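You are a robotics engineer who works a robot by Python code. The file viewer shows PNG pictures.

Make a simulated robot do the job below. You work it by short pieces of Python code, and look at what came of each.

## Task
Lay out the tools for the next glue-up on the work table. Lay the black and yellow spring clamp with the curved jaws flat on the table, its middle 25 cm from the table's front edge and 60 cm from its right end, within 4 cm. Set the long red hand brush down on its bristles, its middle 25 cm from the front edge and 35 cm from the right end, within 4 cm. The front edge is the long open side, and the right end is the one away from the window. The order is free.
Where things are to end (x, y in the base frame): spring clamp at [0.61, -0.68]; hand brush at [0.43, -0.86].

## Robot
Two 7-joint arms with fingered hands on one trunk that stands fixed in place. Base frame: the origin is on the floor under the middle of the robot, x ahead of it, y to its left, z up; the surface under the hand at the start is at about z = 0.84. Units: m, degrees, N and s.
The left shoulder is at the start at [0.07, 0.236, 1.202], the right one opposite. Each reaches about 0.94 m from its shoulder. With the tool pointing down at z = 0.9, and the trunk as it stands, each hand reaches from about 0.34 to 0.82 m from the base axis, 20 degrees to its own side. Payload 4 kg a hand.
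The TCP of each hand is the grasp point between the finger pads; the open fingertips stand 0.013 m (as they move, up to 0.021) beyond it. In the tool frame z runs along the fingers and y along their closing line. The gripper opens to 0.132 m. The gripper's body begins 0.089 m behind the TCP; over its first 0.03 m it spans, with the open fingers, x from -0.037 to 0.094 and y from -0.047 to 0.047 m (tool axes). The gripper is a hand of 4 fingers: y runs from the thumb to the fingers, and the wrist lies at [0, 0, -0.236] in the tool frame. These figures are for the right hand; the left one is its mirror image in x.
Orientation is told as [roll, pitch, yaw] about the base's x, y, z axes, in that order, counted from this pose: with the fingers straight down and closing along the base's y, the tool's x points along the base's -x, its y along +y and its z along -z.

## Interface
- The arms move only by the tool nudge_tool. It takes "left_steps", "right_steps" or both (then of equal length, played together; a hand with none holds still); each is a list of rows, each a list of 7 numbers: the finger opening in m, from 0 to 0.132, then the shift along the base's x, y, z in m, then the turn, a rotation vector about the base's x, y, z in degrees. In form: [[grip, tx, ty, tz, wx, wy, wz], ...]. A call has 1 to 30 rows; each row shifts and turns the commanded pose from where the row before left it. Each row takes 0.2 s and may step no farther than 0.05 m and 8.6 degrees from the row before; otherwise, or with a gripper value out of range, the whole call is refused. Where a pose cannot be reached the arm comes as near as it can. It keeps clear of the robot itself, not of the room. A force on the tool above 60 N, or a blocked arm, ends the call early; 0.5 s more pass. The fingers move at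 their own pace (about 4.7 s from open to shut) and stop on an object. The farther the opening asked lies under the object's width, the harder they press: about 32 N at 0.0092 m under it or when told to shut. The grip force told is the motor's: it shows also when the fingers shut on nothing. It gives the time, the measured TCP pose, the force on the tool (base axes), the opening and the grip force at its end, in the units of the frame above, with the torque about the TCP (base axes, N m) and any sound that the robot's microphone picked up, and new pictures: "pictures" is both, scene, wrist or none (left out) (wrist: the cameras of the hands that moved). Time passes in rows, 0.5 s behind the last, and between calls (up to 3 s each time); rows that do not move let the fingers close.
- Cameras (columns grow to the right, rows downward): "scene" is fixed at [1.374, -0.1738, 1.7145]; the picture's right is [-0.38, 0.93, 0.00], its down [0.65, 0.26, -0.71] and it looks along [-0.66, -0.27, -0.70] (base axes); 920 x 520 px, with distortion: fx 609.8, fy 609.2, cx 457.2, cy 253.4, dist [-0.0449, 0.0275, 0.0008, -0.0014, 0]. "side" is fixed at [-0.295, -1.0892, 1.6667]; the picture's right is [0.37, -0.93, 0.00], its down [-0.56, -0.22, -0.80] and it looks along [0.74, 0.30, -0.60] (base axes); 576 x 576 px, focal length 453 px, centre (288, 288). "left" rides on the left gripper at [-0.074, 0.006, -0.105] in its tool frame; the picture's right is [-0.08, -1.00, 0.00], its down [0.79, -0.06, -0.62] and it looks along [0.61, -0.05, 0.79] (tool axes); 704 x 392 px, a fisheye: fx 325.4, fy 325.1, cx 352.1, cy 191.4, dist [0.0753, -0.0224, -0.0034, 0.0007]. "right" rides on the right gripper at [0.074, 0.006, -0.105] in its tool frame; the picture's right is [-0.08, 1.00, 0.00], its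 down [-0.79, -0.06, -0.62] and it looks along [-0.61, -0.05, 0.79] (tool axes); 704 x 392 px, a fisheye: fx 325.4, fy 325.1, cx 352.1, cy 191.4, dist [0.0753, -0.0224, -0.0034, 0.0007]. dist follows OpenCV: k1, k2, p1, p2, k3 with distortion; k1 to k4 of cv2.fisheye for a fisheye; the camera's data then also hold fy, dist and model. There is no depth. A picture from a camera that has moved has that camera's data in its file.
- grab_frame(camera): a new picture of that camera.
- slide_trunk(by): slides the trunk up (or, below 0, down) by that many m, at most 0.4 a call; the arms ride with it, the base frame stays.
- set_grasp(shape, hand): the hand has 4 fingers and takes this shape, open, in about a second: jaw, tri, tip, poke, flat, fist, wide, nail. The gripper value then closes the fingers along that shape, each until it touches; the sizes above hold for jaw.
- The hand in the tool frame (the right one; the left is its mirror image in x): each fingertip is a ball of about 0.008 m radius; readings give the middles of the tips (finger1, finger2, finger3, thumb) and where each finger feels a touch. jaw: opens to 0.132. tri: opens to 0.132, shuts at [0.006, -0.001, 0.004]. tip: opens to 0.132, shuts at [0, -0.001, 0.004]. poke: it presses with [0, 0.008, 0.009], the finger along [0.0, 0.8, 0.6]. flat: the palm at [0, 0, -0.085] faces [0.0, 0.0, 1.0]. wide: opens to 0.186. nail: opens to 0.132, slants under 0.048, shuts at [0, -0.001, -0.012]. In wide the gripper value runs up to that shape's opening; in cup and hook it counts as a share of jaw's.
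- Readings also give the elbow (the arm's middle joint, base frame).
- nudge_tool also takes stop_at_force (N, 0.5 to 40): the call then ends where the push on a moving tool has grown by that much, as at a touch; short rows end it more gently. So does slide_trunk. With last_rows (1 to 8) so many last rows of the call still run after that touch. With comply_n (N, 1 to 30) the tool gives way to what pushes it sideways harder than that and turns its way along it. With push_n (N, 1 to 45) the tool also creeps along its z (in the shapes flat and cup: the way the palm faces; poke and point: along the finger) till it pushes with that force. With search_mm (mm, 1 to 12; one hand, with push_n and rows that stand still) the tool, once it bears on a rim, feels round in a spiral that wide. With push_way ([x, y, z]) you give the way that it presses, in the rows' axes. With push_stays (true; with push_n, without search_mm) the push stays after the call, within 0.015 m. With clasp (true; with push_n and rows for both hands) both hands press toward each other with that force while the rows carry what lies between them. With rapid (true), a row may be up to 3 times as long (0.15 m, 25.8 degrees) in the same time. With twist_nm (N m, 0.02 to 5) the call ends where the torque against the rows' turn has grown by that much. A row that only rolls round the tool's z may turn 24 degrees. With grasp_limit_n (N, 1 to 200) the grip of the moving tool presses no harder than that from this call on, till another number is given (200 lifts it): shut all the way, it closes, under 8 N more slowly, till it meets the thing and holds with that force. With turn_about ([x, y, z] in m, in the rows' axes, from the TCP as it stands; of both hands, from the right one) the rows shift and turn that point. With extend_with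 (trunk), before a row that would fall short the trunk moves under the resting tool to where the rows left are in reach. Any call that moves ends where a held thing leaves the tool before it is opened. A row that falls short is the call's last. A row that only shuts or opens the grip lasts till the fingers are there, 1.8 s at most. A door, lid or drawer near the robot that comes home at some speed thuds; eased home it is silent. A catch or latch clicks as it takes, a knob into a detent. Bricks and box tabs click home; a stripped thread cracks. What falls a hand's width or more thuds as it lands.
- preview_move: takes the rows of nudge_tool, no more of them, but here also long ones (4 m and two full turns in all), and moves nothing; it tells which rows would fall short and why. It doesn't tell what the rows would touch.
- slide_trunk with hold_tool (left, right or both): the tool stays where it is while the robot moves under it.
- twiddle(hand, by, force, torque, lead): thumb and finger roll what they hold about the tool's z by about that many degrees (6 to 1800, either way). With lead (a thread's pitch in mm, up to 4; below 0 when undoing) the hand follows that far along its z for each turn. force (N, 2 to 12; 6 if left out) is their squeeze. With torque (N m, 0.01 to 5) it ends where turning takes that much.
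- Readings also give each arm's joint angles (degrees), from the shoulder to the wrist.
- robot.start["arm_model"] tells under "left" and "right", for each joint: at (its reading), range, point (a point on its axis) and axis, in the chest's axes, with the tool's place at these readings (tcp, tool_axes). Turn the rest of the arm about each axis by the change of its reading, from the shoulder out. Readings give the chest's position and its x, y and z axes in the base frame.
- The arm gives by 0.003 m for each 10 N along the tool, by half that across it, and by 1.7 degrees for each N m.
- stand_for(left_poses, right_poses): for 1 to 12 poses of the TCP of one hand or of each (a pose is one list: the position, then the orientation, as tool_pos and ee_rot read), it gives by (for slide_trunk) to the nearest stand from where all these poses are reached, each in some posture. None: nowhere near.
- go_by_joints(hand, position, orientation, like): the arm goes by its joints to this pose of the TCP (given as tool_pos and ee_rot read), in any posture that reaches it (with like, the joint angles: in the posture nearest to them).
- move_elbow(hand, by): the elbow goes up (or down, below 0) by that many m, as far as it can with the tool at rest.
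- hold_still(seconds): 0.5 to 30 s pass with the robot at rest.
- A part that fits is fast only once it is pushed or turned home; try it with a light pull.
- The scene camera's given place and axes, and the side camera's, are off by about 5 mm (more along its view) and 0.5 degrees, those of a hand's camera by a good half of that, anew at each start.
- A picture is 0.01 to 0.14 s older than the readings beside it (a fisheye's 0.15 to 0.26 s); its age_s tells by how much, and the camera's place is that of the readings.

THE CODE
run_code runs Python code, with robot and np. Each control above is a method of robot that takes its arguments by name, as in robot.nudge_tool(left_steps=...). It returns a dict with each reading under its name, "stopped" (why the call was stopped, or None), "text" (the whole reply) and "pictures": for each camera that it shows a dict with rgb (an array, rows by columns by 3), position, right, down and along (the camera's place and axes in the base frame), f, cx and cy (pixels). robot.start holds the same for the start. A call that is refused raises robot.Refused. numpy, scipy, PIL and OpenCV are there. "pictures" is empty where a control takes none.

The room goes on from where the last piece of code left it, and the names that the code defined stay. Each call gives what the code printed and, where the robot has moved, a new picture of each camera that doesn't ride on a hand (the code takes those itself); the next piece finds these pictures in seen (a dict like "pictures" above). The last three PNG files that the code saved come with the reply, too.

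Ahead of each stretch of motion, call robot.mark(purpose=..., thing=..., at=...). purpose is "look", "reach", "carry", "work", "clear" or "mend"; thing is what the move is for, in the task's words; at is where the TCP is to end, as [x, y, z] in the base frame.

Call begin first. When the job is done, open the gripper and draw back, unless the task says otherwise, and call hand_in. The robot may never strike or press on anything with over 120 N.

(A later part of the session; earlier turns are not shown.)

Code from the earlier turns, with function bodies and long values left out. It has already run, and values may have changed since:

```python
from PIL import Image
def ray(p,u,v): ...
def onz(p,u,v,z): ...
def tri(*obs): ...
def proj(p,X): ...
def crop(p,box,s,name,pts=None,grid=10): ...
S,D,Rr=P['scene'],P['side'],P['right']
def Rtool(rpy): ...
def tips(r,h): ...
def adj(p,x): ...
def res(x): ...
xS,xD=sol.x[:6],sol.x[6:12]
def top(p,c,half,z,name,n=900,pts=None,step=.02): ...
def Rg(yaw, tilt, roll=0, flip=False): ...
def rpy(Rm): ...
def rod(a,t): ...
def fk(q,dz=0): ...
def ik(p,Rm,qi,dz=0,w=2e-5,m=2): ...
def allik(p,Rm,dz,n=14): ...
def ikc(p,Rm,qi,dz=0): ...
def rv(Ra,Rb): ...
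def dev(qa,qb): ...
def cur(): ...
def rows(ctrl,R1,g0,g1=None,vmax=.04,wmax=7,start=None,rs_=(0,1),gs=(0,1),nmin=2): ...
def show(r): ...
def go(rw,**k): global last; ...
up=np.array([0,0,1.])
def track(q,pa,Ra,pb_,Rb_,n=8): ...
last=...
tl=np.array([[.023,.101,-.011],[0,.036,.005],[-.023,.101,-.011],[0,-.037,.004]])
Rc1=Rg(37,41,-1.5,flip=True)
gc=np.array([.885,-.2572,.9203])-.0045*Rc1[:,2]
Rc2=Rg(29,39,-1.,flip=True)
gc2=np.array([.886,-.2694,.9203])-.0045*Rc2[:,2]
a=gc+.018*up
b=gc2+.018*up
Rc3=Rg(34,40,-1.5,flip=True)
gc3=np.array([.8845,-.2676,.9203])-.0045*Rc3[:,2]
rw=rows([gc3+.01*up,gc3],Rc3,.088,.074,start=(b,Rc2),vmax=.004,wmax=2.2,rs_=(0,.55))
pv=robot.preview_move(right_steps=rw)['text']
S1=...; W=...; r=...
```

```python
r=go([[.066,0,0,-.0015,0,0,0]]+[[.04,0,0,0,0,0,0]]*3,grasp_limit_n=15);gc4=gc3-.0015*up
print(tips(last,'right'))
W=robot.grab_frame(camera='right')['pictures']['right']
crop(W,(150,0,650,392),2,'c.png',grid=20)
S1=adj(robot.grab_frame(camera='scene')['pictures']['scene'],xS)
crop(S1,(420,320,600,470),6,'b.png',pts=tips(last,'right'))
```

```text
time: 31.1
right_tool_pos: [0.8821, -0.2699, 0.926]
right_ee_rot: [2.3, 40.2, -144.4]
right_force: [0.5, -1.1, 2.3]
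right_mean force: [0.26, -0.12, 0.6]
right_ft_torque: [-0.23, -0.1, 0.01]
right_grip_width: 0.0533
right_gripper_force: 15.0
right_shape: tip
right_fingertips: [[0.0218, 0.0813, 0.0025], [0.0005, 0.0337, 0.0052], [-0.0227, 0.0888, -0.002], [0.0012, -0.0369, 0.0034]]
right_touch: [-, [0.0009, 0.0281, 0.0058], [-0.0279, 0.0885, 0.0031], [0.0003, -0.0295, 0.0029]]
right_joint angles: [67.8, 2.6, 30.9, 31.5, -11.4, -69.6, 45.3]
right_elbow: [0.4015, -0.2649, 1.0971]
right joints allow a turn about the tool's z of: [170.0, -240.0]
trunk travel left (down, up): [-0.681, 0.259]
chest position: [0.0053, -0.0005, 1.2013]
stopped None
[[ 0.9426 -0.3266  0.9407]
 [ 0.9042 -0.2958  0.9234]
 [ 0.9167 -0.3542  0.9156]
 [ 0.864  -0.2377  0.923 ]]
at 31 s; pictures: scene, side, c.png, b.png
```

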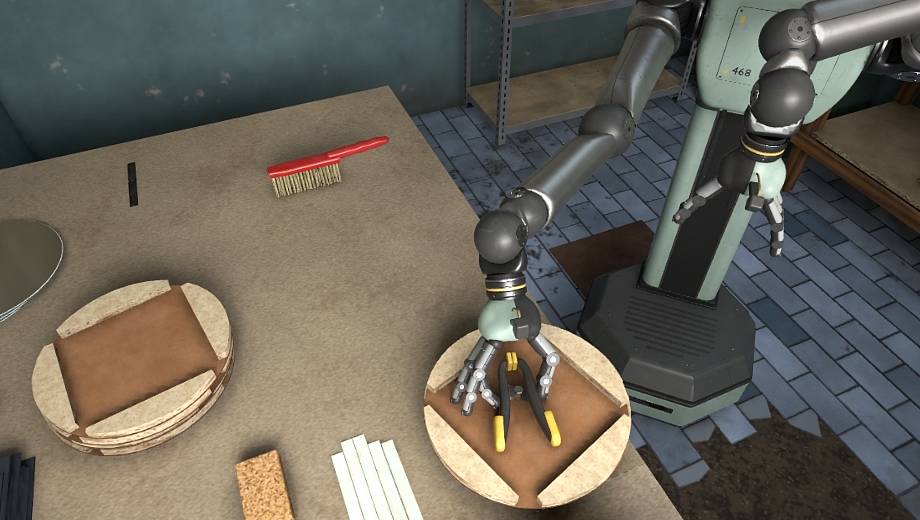

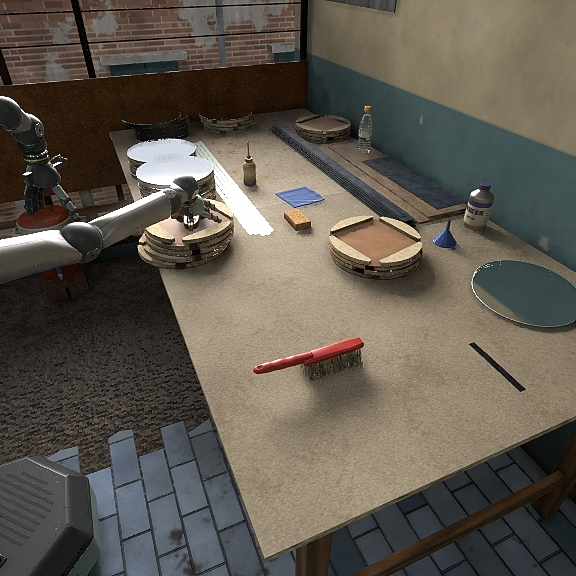

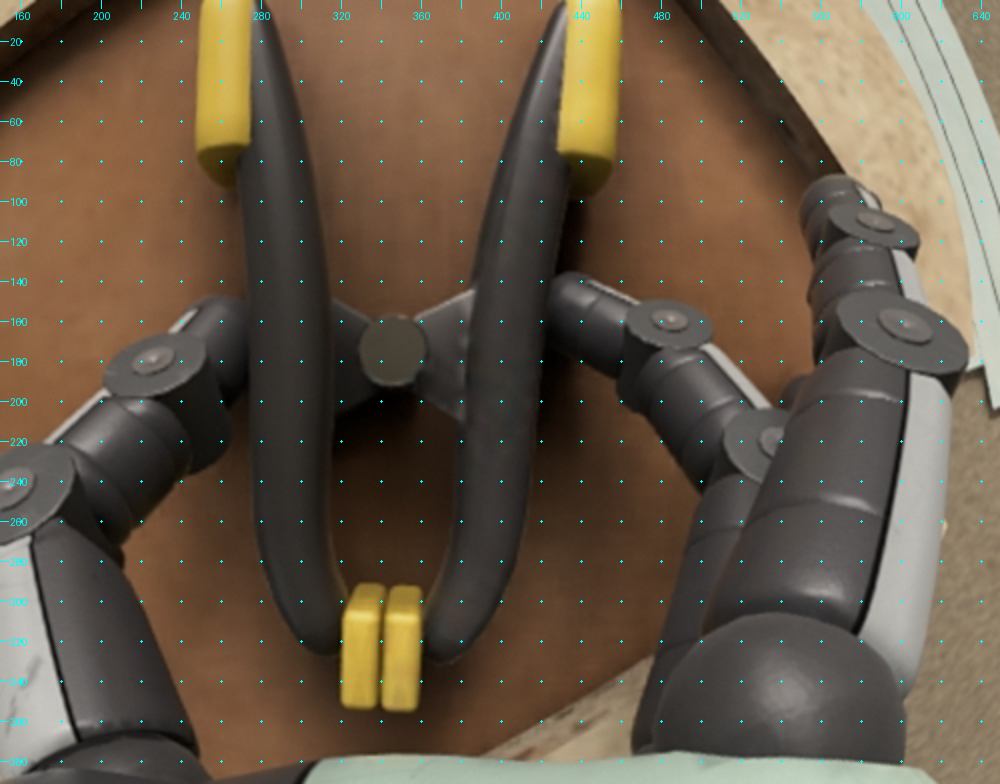

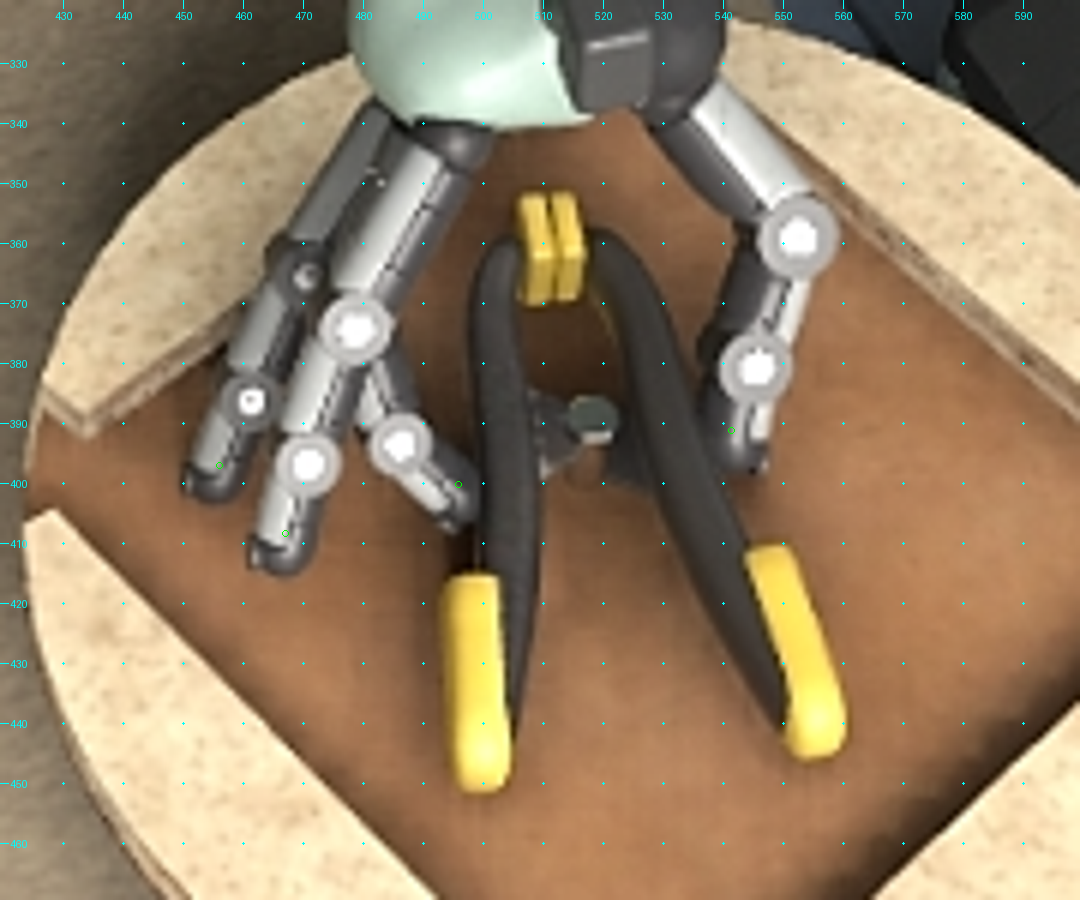

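```python
Wh=W
robot.mark(purpose='carry',thing='black and yellow spring clamp',at=[.602,-.675,.853])
l1=gc4+np.array([-.015,-.008,.06])
rw=rows([gc4+.04*up,l1],Rc3,.04,start=(gc4,Rc3),vmax=.011)
pv=robot.preview_move(right_steps=rw)['text'];print(len(rw),pv)
if pv.startswith('every'):
    r=go(rw);print(tips(last,'right'))
    W=robot.grab_frame(camera='right')['pictures']['right']
    crop(W,(150,0,650,392),2,'c.png',grid=20)
    S1=adj(robot.grab_frame(camera='scene')['pictures']['scene'],xS)
    crop(S1,(420,300,600,450),6,'b.png',pts=tips(last,'right'))
```

```text
9 every row is in reach
right fingertips at the last pose, as now bent (base frame): [[0.928, -0.333, 0.999], [0.889, -0.304, 0.981], [0.901, -0.362, 0.973], [0.848, -0.245, 0.98]]
time: 33.2
right_tool_pos: [0.8675, -0.2774, 0.9834]
right_ee_rot: [1.7, 40.0, -144.6]
right_force: [0.0, 0.8, -0.9]
right_ft_torque: [0.0, 0.04, 0.03]
right_grip_width: 0.0533
right_gripper_force: 15.5
right_shape: tip
right_fingertips: [[0.0231, 0.0797, 0.004], [0.0005, 0.0337, 0.0052], [-0.0229, 0.0783, 0.0037], [0.0012, -0.0369, 0.0034]]
right_touch: [-, [0.001, 0.0295, 0.0062], -, [0.0, -0.03, 0.0033]]
right_joint angles: [67.0, 0.0, 32.0, 44.5, -12.6, -81.1, 47.5]
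right_elbow: [0.402, -0.2526, 1.0889]
right joints allow a turn about the tool's z of: [190.0, -270.0]
trunk travel left (down, up): [-0.681, 0.259]
chest position: [0.0057, -0.0006, 1.2012]
stopped None
[[ 0.929  -0.3316  0.997 ]
 [ 0.8896 -0.3032  0.9805]
 [ 0.8993 -0.3509  0.9676]
 [ 0.8493 -0.2452  0.9807]]
at 33 s; pictures: scene, side, c.png, b.png
```

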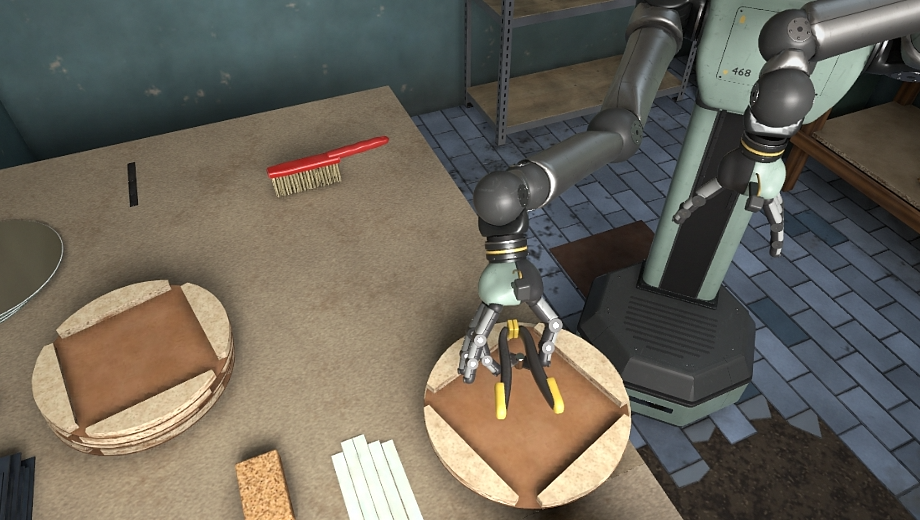

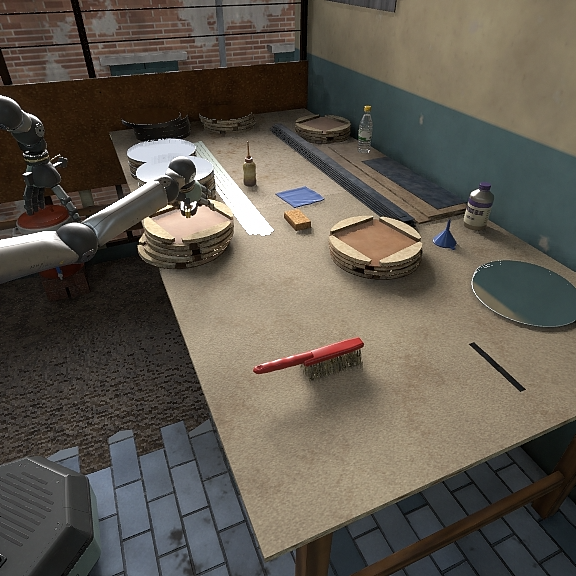

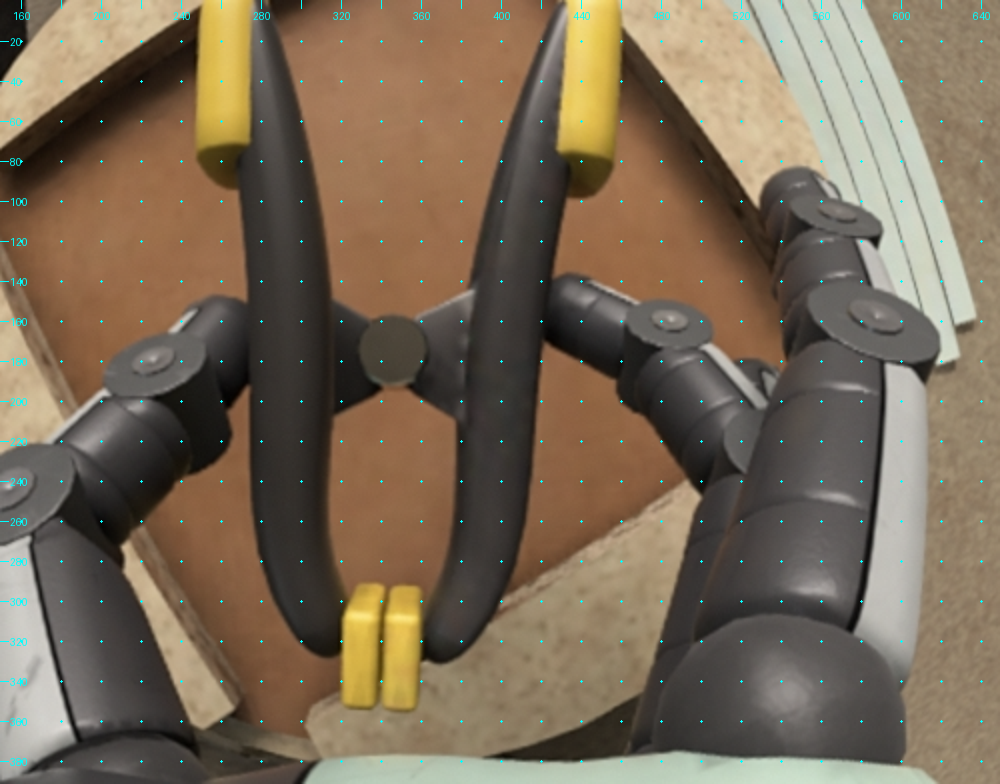

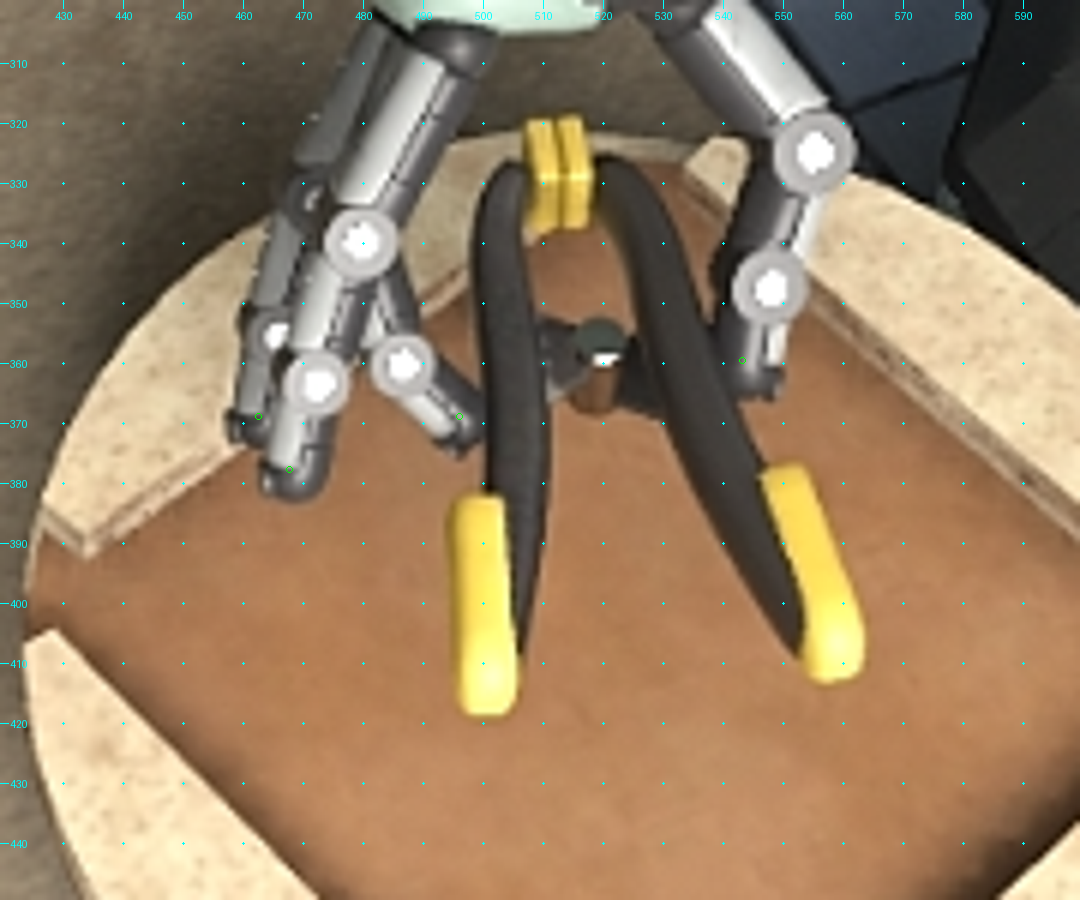

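```python
Rp=Rg(-39,39,-4.5,flip=True);pp=np.array([.6095-.006,-.682+.005,.857])
q,e=track(np.array(last['right_joint angles']),l1,Rc3,pp+.05*up,Rp);print(q.round(0),e,fk(q)[2][3:].round(3))
q,e=track(q,pp+.05*up,Rp,pp,Rp);print(q.round(0),e,fk(q)[2][3:].round(3))
rw=rows([[.80,-.42,1.0],[.63,-.66,1.0],pp+.025*up],Rp,.04,start=(l1,Rc3),vmax=.027,rs_=(0,.9))
print((l1+np.cumsum(np.array(rw)[:,1:4],0)).round(3))
pv=robot.preview_move(right_steps=rw+[[.04,0,0,-.03,0,0,0]])['text'];print(len(rw),pv)
if pv.startswith('every') and e<.001 and q[5]>-110:
    r=go(rw);print(tips(last,'right'))
    W=robot.grab_frame(camera='right')['pictures']['right']
    crop(W,(150,0,650,392),2,'c.png',grid=20)
```

```text
[ 27.  22.  28.  87.  15. -82.  78.] 1.0522588524224748e-05 [[ 0.238 -0.382  0.932]
 [ 0.454 -0.521  1.049]
 [ 0.497 -0.572  1.09 ]
 [ 0.522 -0.597  1.048]]
[ 25.  19.  30.  84.  14. -76.  78.] 1.0522108121050313e-05 [[ 0.23  -0.366  0.919]
 [ 0.451 -0.518  1.007]
 [ 0.497 -0.572  1.04 ]
 [ 0.522 -0.597  0.998]]
[[ 0.864 -0.283  0.983]
 [ 0.857 -0.298  0.985]
 [ 0.845 -0.321  0.987]
 [ 0.832 -0.344  0.989]
 [ 0.819 -0.367  0.99 ]
 [ 0.806 -0.389  0.991]
 [ 0.793 -0.412  0.991]
 [ 0.779 -0.434  0.991]
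 [ 0.765 -0.456  0.99 ]
 [ 0.751 -0.478  0.988]
 [ 0.736 -0.5    0.986]
 [ 0.722 -0.521  0.983]
 [ 0.707 -0.543  0.98 ]
 [ 0.693 -0.564  0.975]
 [ 0.678 -0.585  0.969]
 [ 0.663 -0.605  0.961]
 [ 0.649 -0.624  0.952]
 [ 0.635 -0.643  0.939]
 [ 0.621 -0.659  0.924]
 [ 0.61  -0.671  0.903]
 [ 0.605 -0.676  0.888]
 [ 0.604 -0.677  0.882]]
22 every row is in reach
right fingertips at the last pose, as now bent (base frame): [[0.57, -0.75, 0.871], [0.584, -0.706, 0.852], [0.542, -0.729, 0.842], [0.628, -0.65, 0.848]]
time: 38.1
right_tool_pos: [0.6032, -0.6776, 0.8843]
right_ee_rot: [5.6, 38.8, 144.8]
right_force: [0.8, 0.6, -0.3]
right_ft_torque: [0.02, 0.0, 0.02]
right_grip_width: 0.0533
right_gripper_force: 14.7
right_shape: tip
right_fingertips: [[0.0231, 0.0797, 0.004], [0.0005, 0.0337, 0.0052], [-0.0229, 0.0783, 0.0037], [0.0012, -0.0369, 0.0034]]
right_touch: [-, [0.0011, 0.0287, 0.0065], -, [0.0003, -0.0303, 0.0034]]
right_joint angles: [25.0, 21.1, 29.9, 86.8, 11.5, -79.9, 80.8]
right_elbow: [0.2269, -0.372, 0.9236]
right joints allow a turn about the tool's z of: [250.0, -360.0]
trunk travel left (down, up): [-0.681, 0.259]
chest position: [0.0048, -0.0033, 1.2013]
stopped None
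[[ 0.57   -0.7517  0.9017]
 [ 0.5849 -0.7063  0.8831]
 [ 0.5415 -0.7299  0.873 ]
 [ 0.6285 -0.6509  0.8796]]
at 38 s; pictures: scene, side, c.png
```

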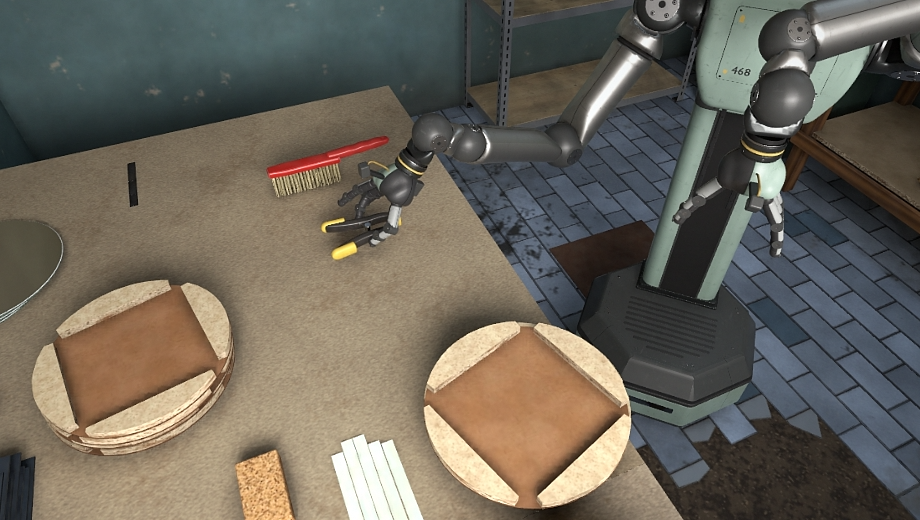

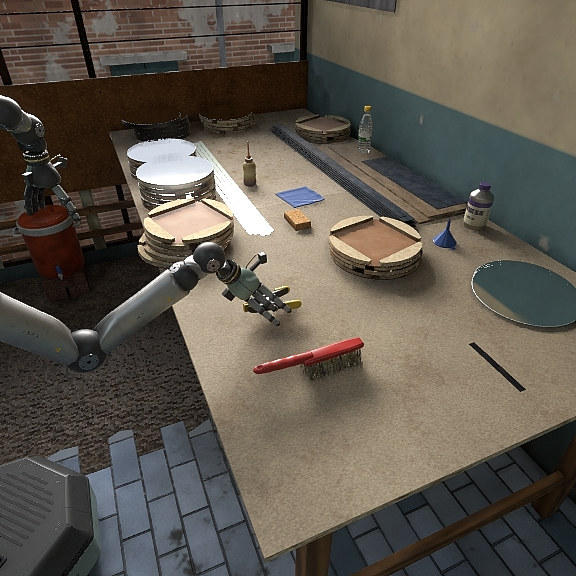

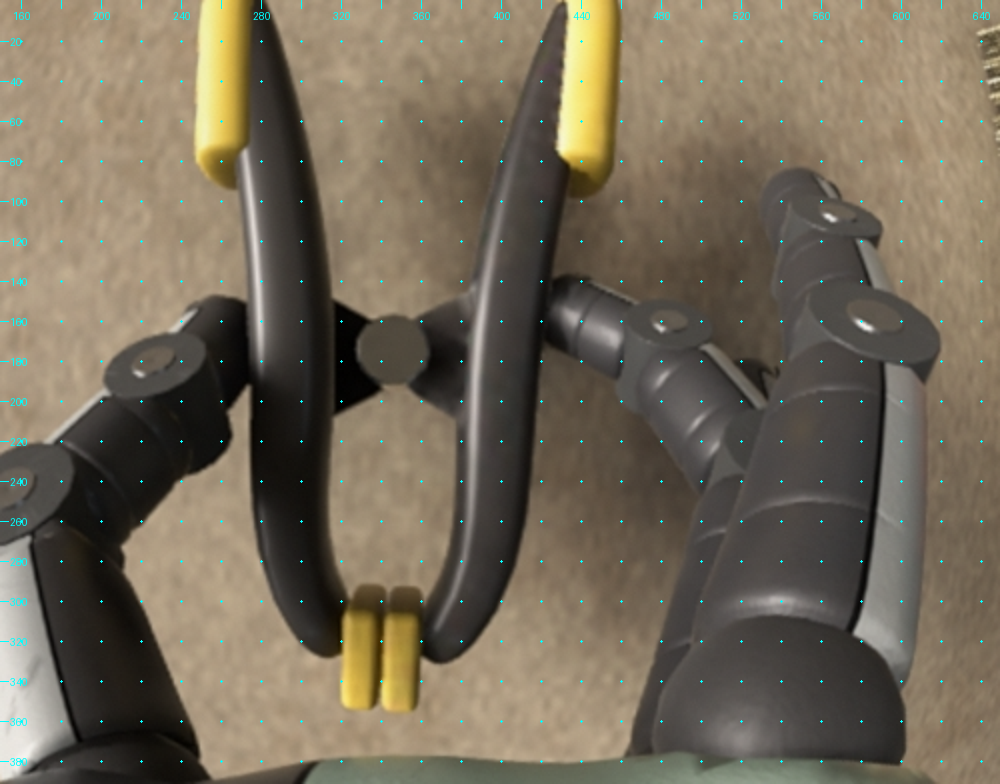

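```python
r=go([[.04,0,0,-.005,0,0,0]]*4+[[.04,0,0,-.0012,0,0,0]]*8,stop_at_force=2.5)
print(tips(last,'right'))
W=robot.grab_frame(camera='right')['pictures']['right']
crop(W,(150,0,650,392),2,'c.png',grid=20)
```

```text
time: 40.8
right_tool_pos: [0.6034, -0.6773, 0.8587]
right_ee_rot: [5.7, 38.7, 144.8]
right_force: [0.5, -0.1, 0.3]
right_ft_torque: [-0.03, 0.03, -0.03]
right_grip_width: 0.0533
right_gripper_force: 14.7
right_shape: tip
right_fingertips: [[0.0231, 0.0797, 0.004], [0.0005, 0.0337, 0.0052], [-0.0229, 0.0783, 0.0037], [0.0012, -0.0369, 0.0034]]
right_touch: [-, [0.001, 0.0291, 0.0062], [-0.027, 0.0781, 0.0095], [0.0007, -0.0309, 0.0029]]
right_joint angles: [23.9, 19.8, 30.6, 85.0, 11.6, -76.4, 80.4]
right_elbow: [0.2251, -0.3684, 0.9194]
right joints allow a turn about the tool's z of: [240.0, -360.0]
trunk travel left (down, up): [-0.681, 0.259]
chest position: [0.0047, -0.0031, 1.2013]
stopped in row 11 (right hand): the force on the tool changed by as much as was asked; the commanded pose now lies on the row's line, as far along as the tool got
stopped stopped in row 11 (right hand): the force on the tool changed by as much as was asked; the commanded pose now lies on the row's line, as far along as the tool got
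[[ 0.5702 -0.7514  0.8762]
 [ 0.585  -0.706   0.8576]
 [ 0.5416 -0.7295  0.8476]
 [ 0.6287 -0.6507  0.8539]]
at 41 s; pictures: scene, side, c.png
```

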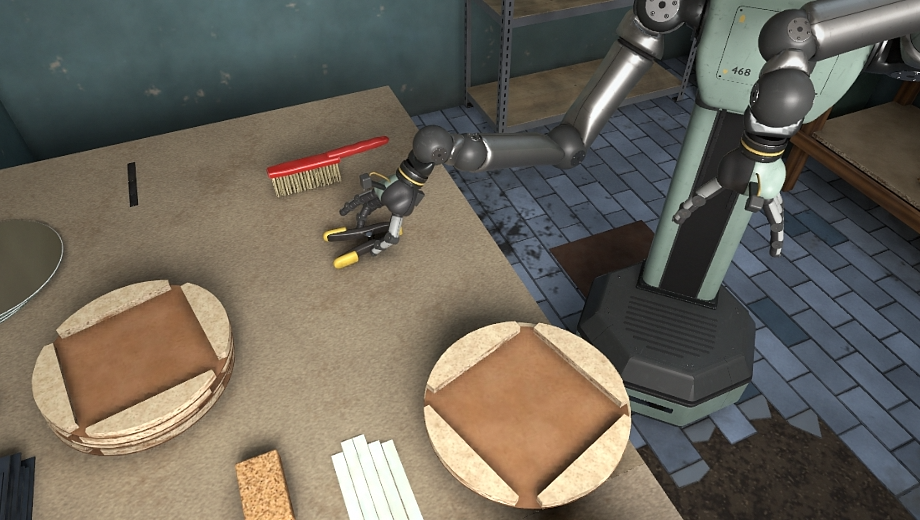

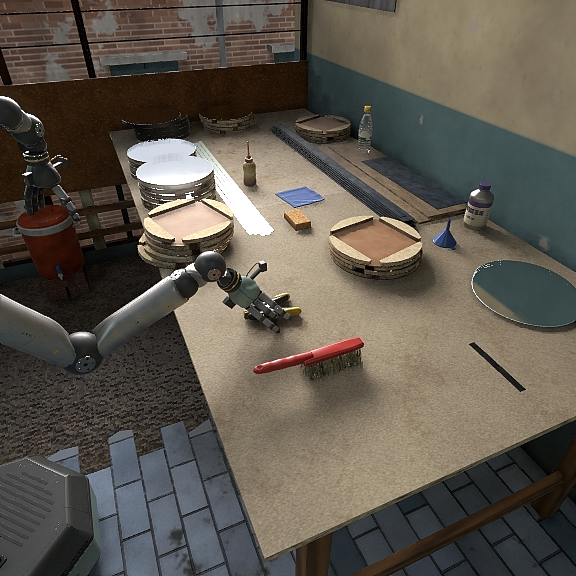

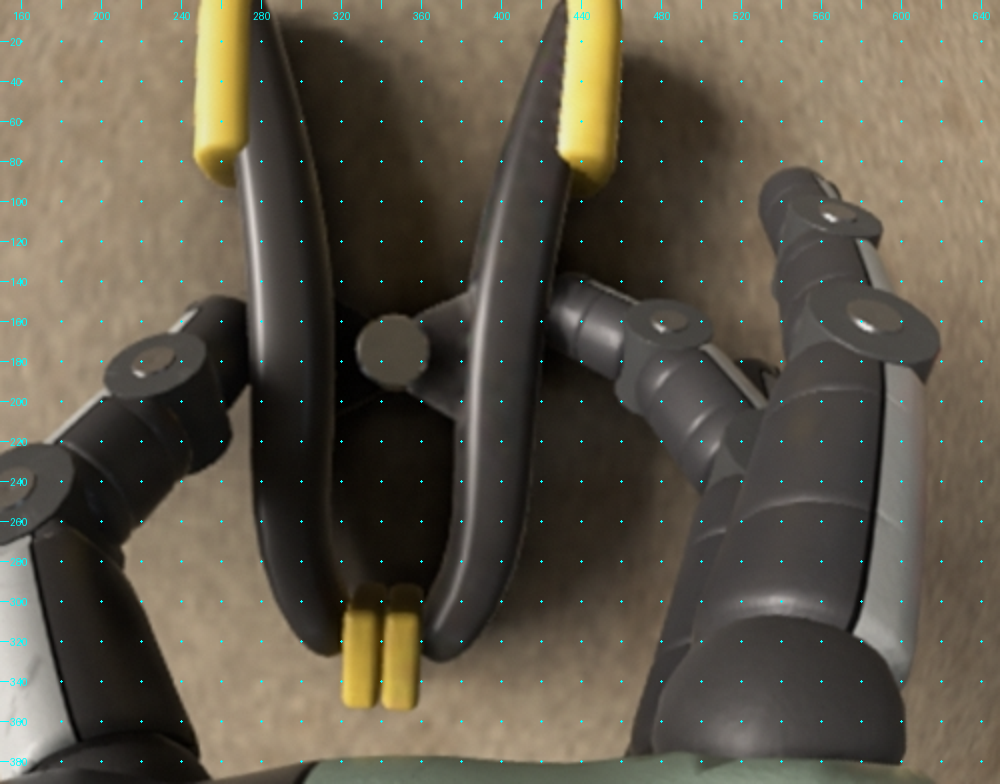

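```python
pn,_=cur();pe=np.array([.555,-.635,1.0])
rw=[[.06,0,0,0,0,0,0],[.09,0,0,0,0,0,0]]+rows([pn+.08*up,pe],Rp,.09,.11,start=(pn,Rp),vmax=.018)
pv=robot.preview_move(right_steps=rw)['text'];print(len(rw),pv)
if pv.startswith('every'):
    robot.mark(purpose='clear',thing='black and yellow spring clamp',at=[float(x) for x in pe])
    r=go(rw)
```

```text
14 every row is in reach
right fingertips at the last pose, as now bent (base frame): [[0.522, -0.708, 1.016], [0.536, -0.663, 0.998], [0.493, -0.687, 0.988], [0.58, -0.608, 0.994]]
time: 45.1
right_tool_pos: [0.5555, -0.6342, 0.9977]
right_ee_rot: [5.6, 38.8, 144.8]
right_force: [-0.7, -0.3, -0.2]
right_ft_torque: [0.03, 0.0, -0.02]
right_grip_width: 0.1074
right_gripper_force: 0.1
right_shape: tip
right_fingertips: [[0.0233, 0.1026, -0.0124], [-0.0001, 0.0616, 0.0053], [-0.0223, 0.102, -0.012], [0.0001, -0.0652, 0.0023]]
right_joint angles: [23.9, 26.7, 26.0, 105.7, 15.5, -101.0, 81.9]
right_elbow: [0.2205, -0.4049, 0.9357]
right joints allow a turn about the tool's z of: [120.0, -310.0]
trunk travel left (down, up): [-0.681, 0.259]
chest position: [0.0045, -0.0031, 1.2013]
stopped None
at 45 s; pictures: scene, side
```

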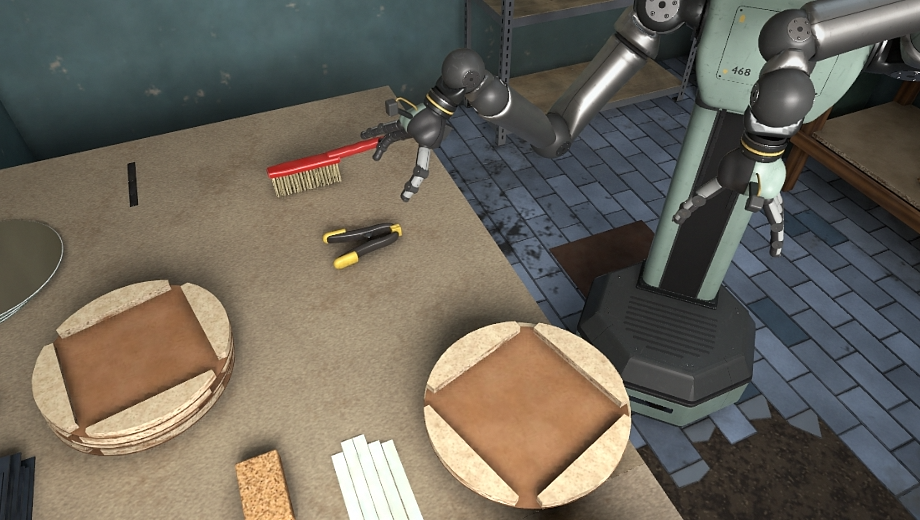

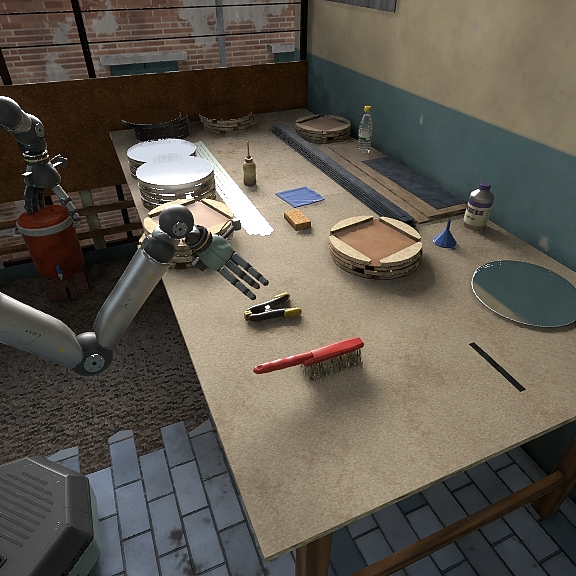

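```python
S1=adj(robot.grab_frame(camera='scene')['pictures']['scene'],xS);D1=adj(robot.grab_frame(camera='side')['pictures']['side'],xD)
tip_=tri((S1,402,229.5),(D1,244.5,315));h1=tri((S1,323,238),(D1,301,312));h2=tri((S1,334,264.5),(D1,289,296))
print(tip_,h1,h2);mc=(tip_[0]+(h1[0]+h2[0])/2)/2
cn=np.array([.0078,-.9312]);e=onz(S1,680,519,.837)[:2]-cn;e/=np.linalg.norm(e);n=np.array([e[1],-e[0]])
for nm,m in(('clamp',mc[:2]),('brush',np.array([.4306,-.8617]))): print(nm,m,'front',round((m-cn)@n,3),'right end',round((m-cn)@e,3))
crop(S1,(250,115,430,285),5,'a.png',pts=[[.61,-.68,.85],[.43,-.86,.898]],grid=20)
crop(D1,(230,275,380,395),6,'b.png',pts=[[.61,-.68,.85],[.43,-.86,.898]],grid=20)
Image.fromarray(np.clip(np.abs(S1['rgb'].astype(int)-S['rgb'].astype(int))*3,0,255).astype(np.uint8)).save('c.png')
```

```text
(array([ 0.5531, -0.6253,  0.8529]), [0.0022, 0.0022]) (array([ 0.6307, -0.7665,  0.8471]), [0.0002, 0.0002]) (array([ 0.688 , -0.7076,  0.846 ]), [0.0, 0.0])
clamp [ 0.6062 -0.6812] front 0.246 right end 0.6
brush [ 0.4306 -0.8617] front 0.25 right end 0.348
at 45 s; pictures: a.png, b.png, c.png
```

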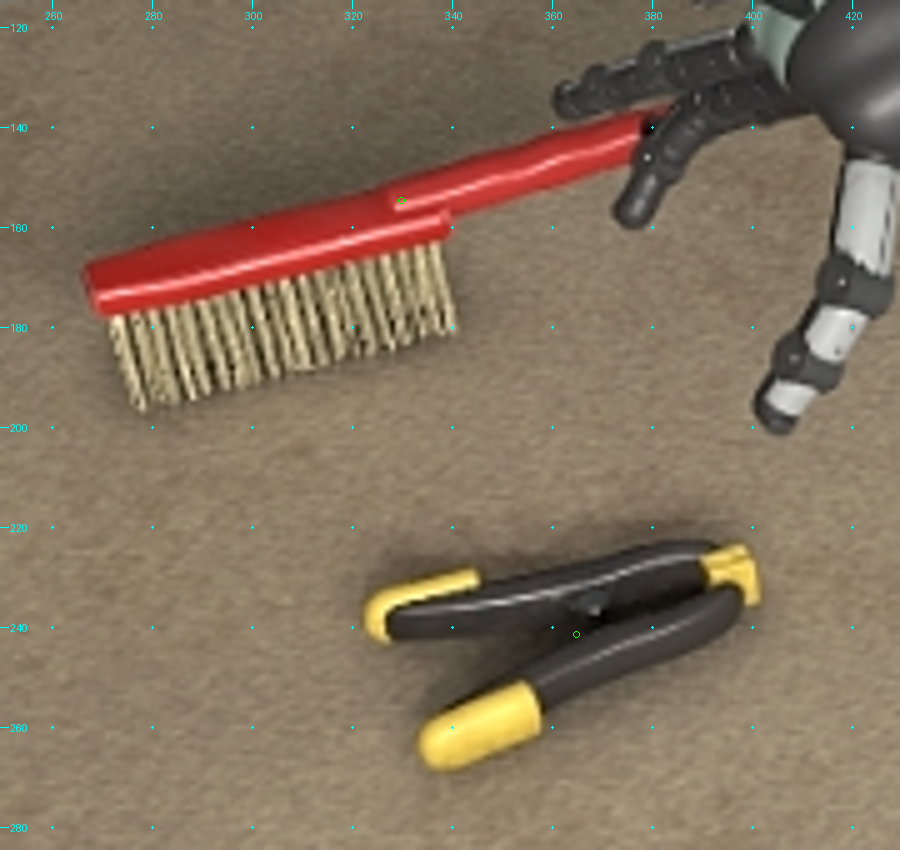

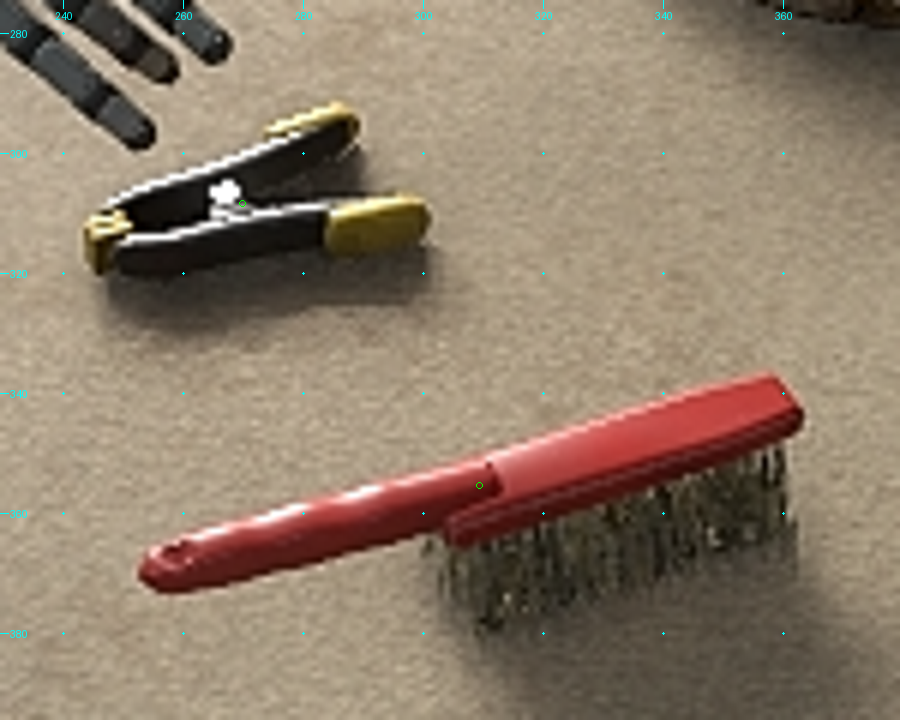

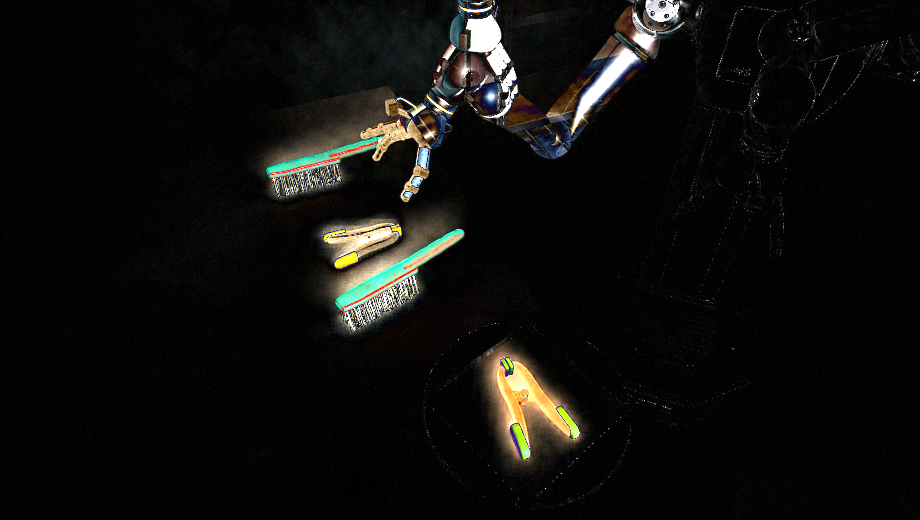

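Request:
hand_in()

```text
Handed in.
```

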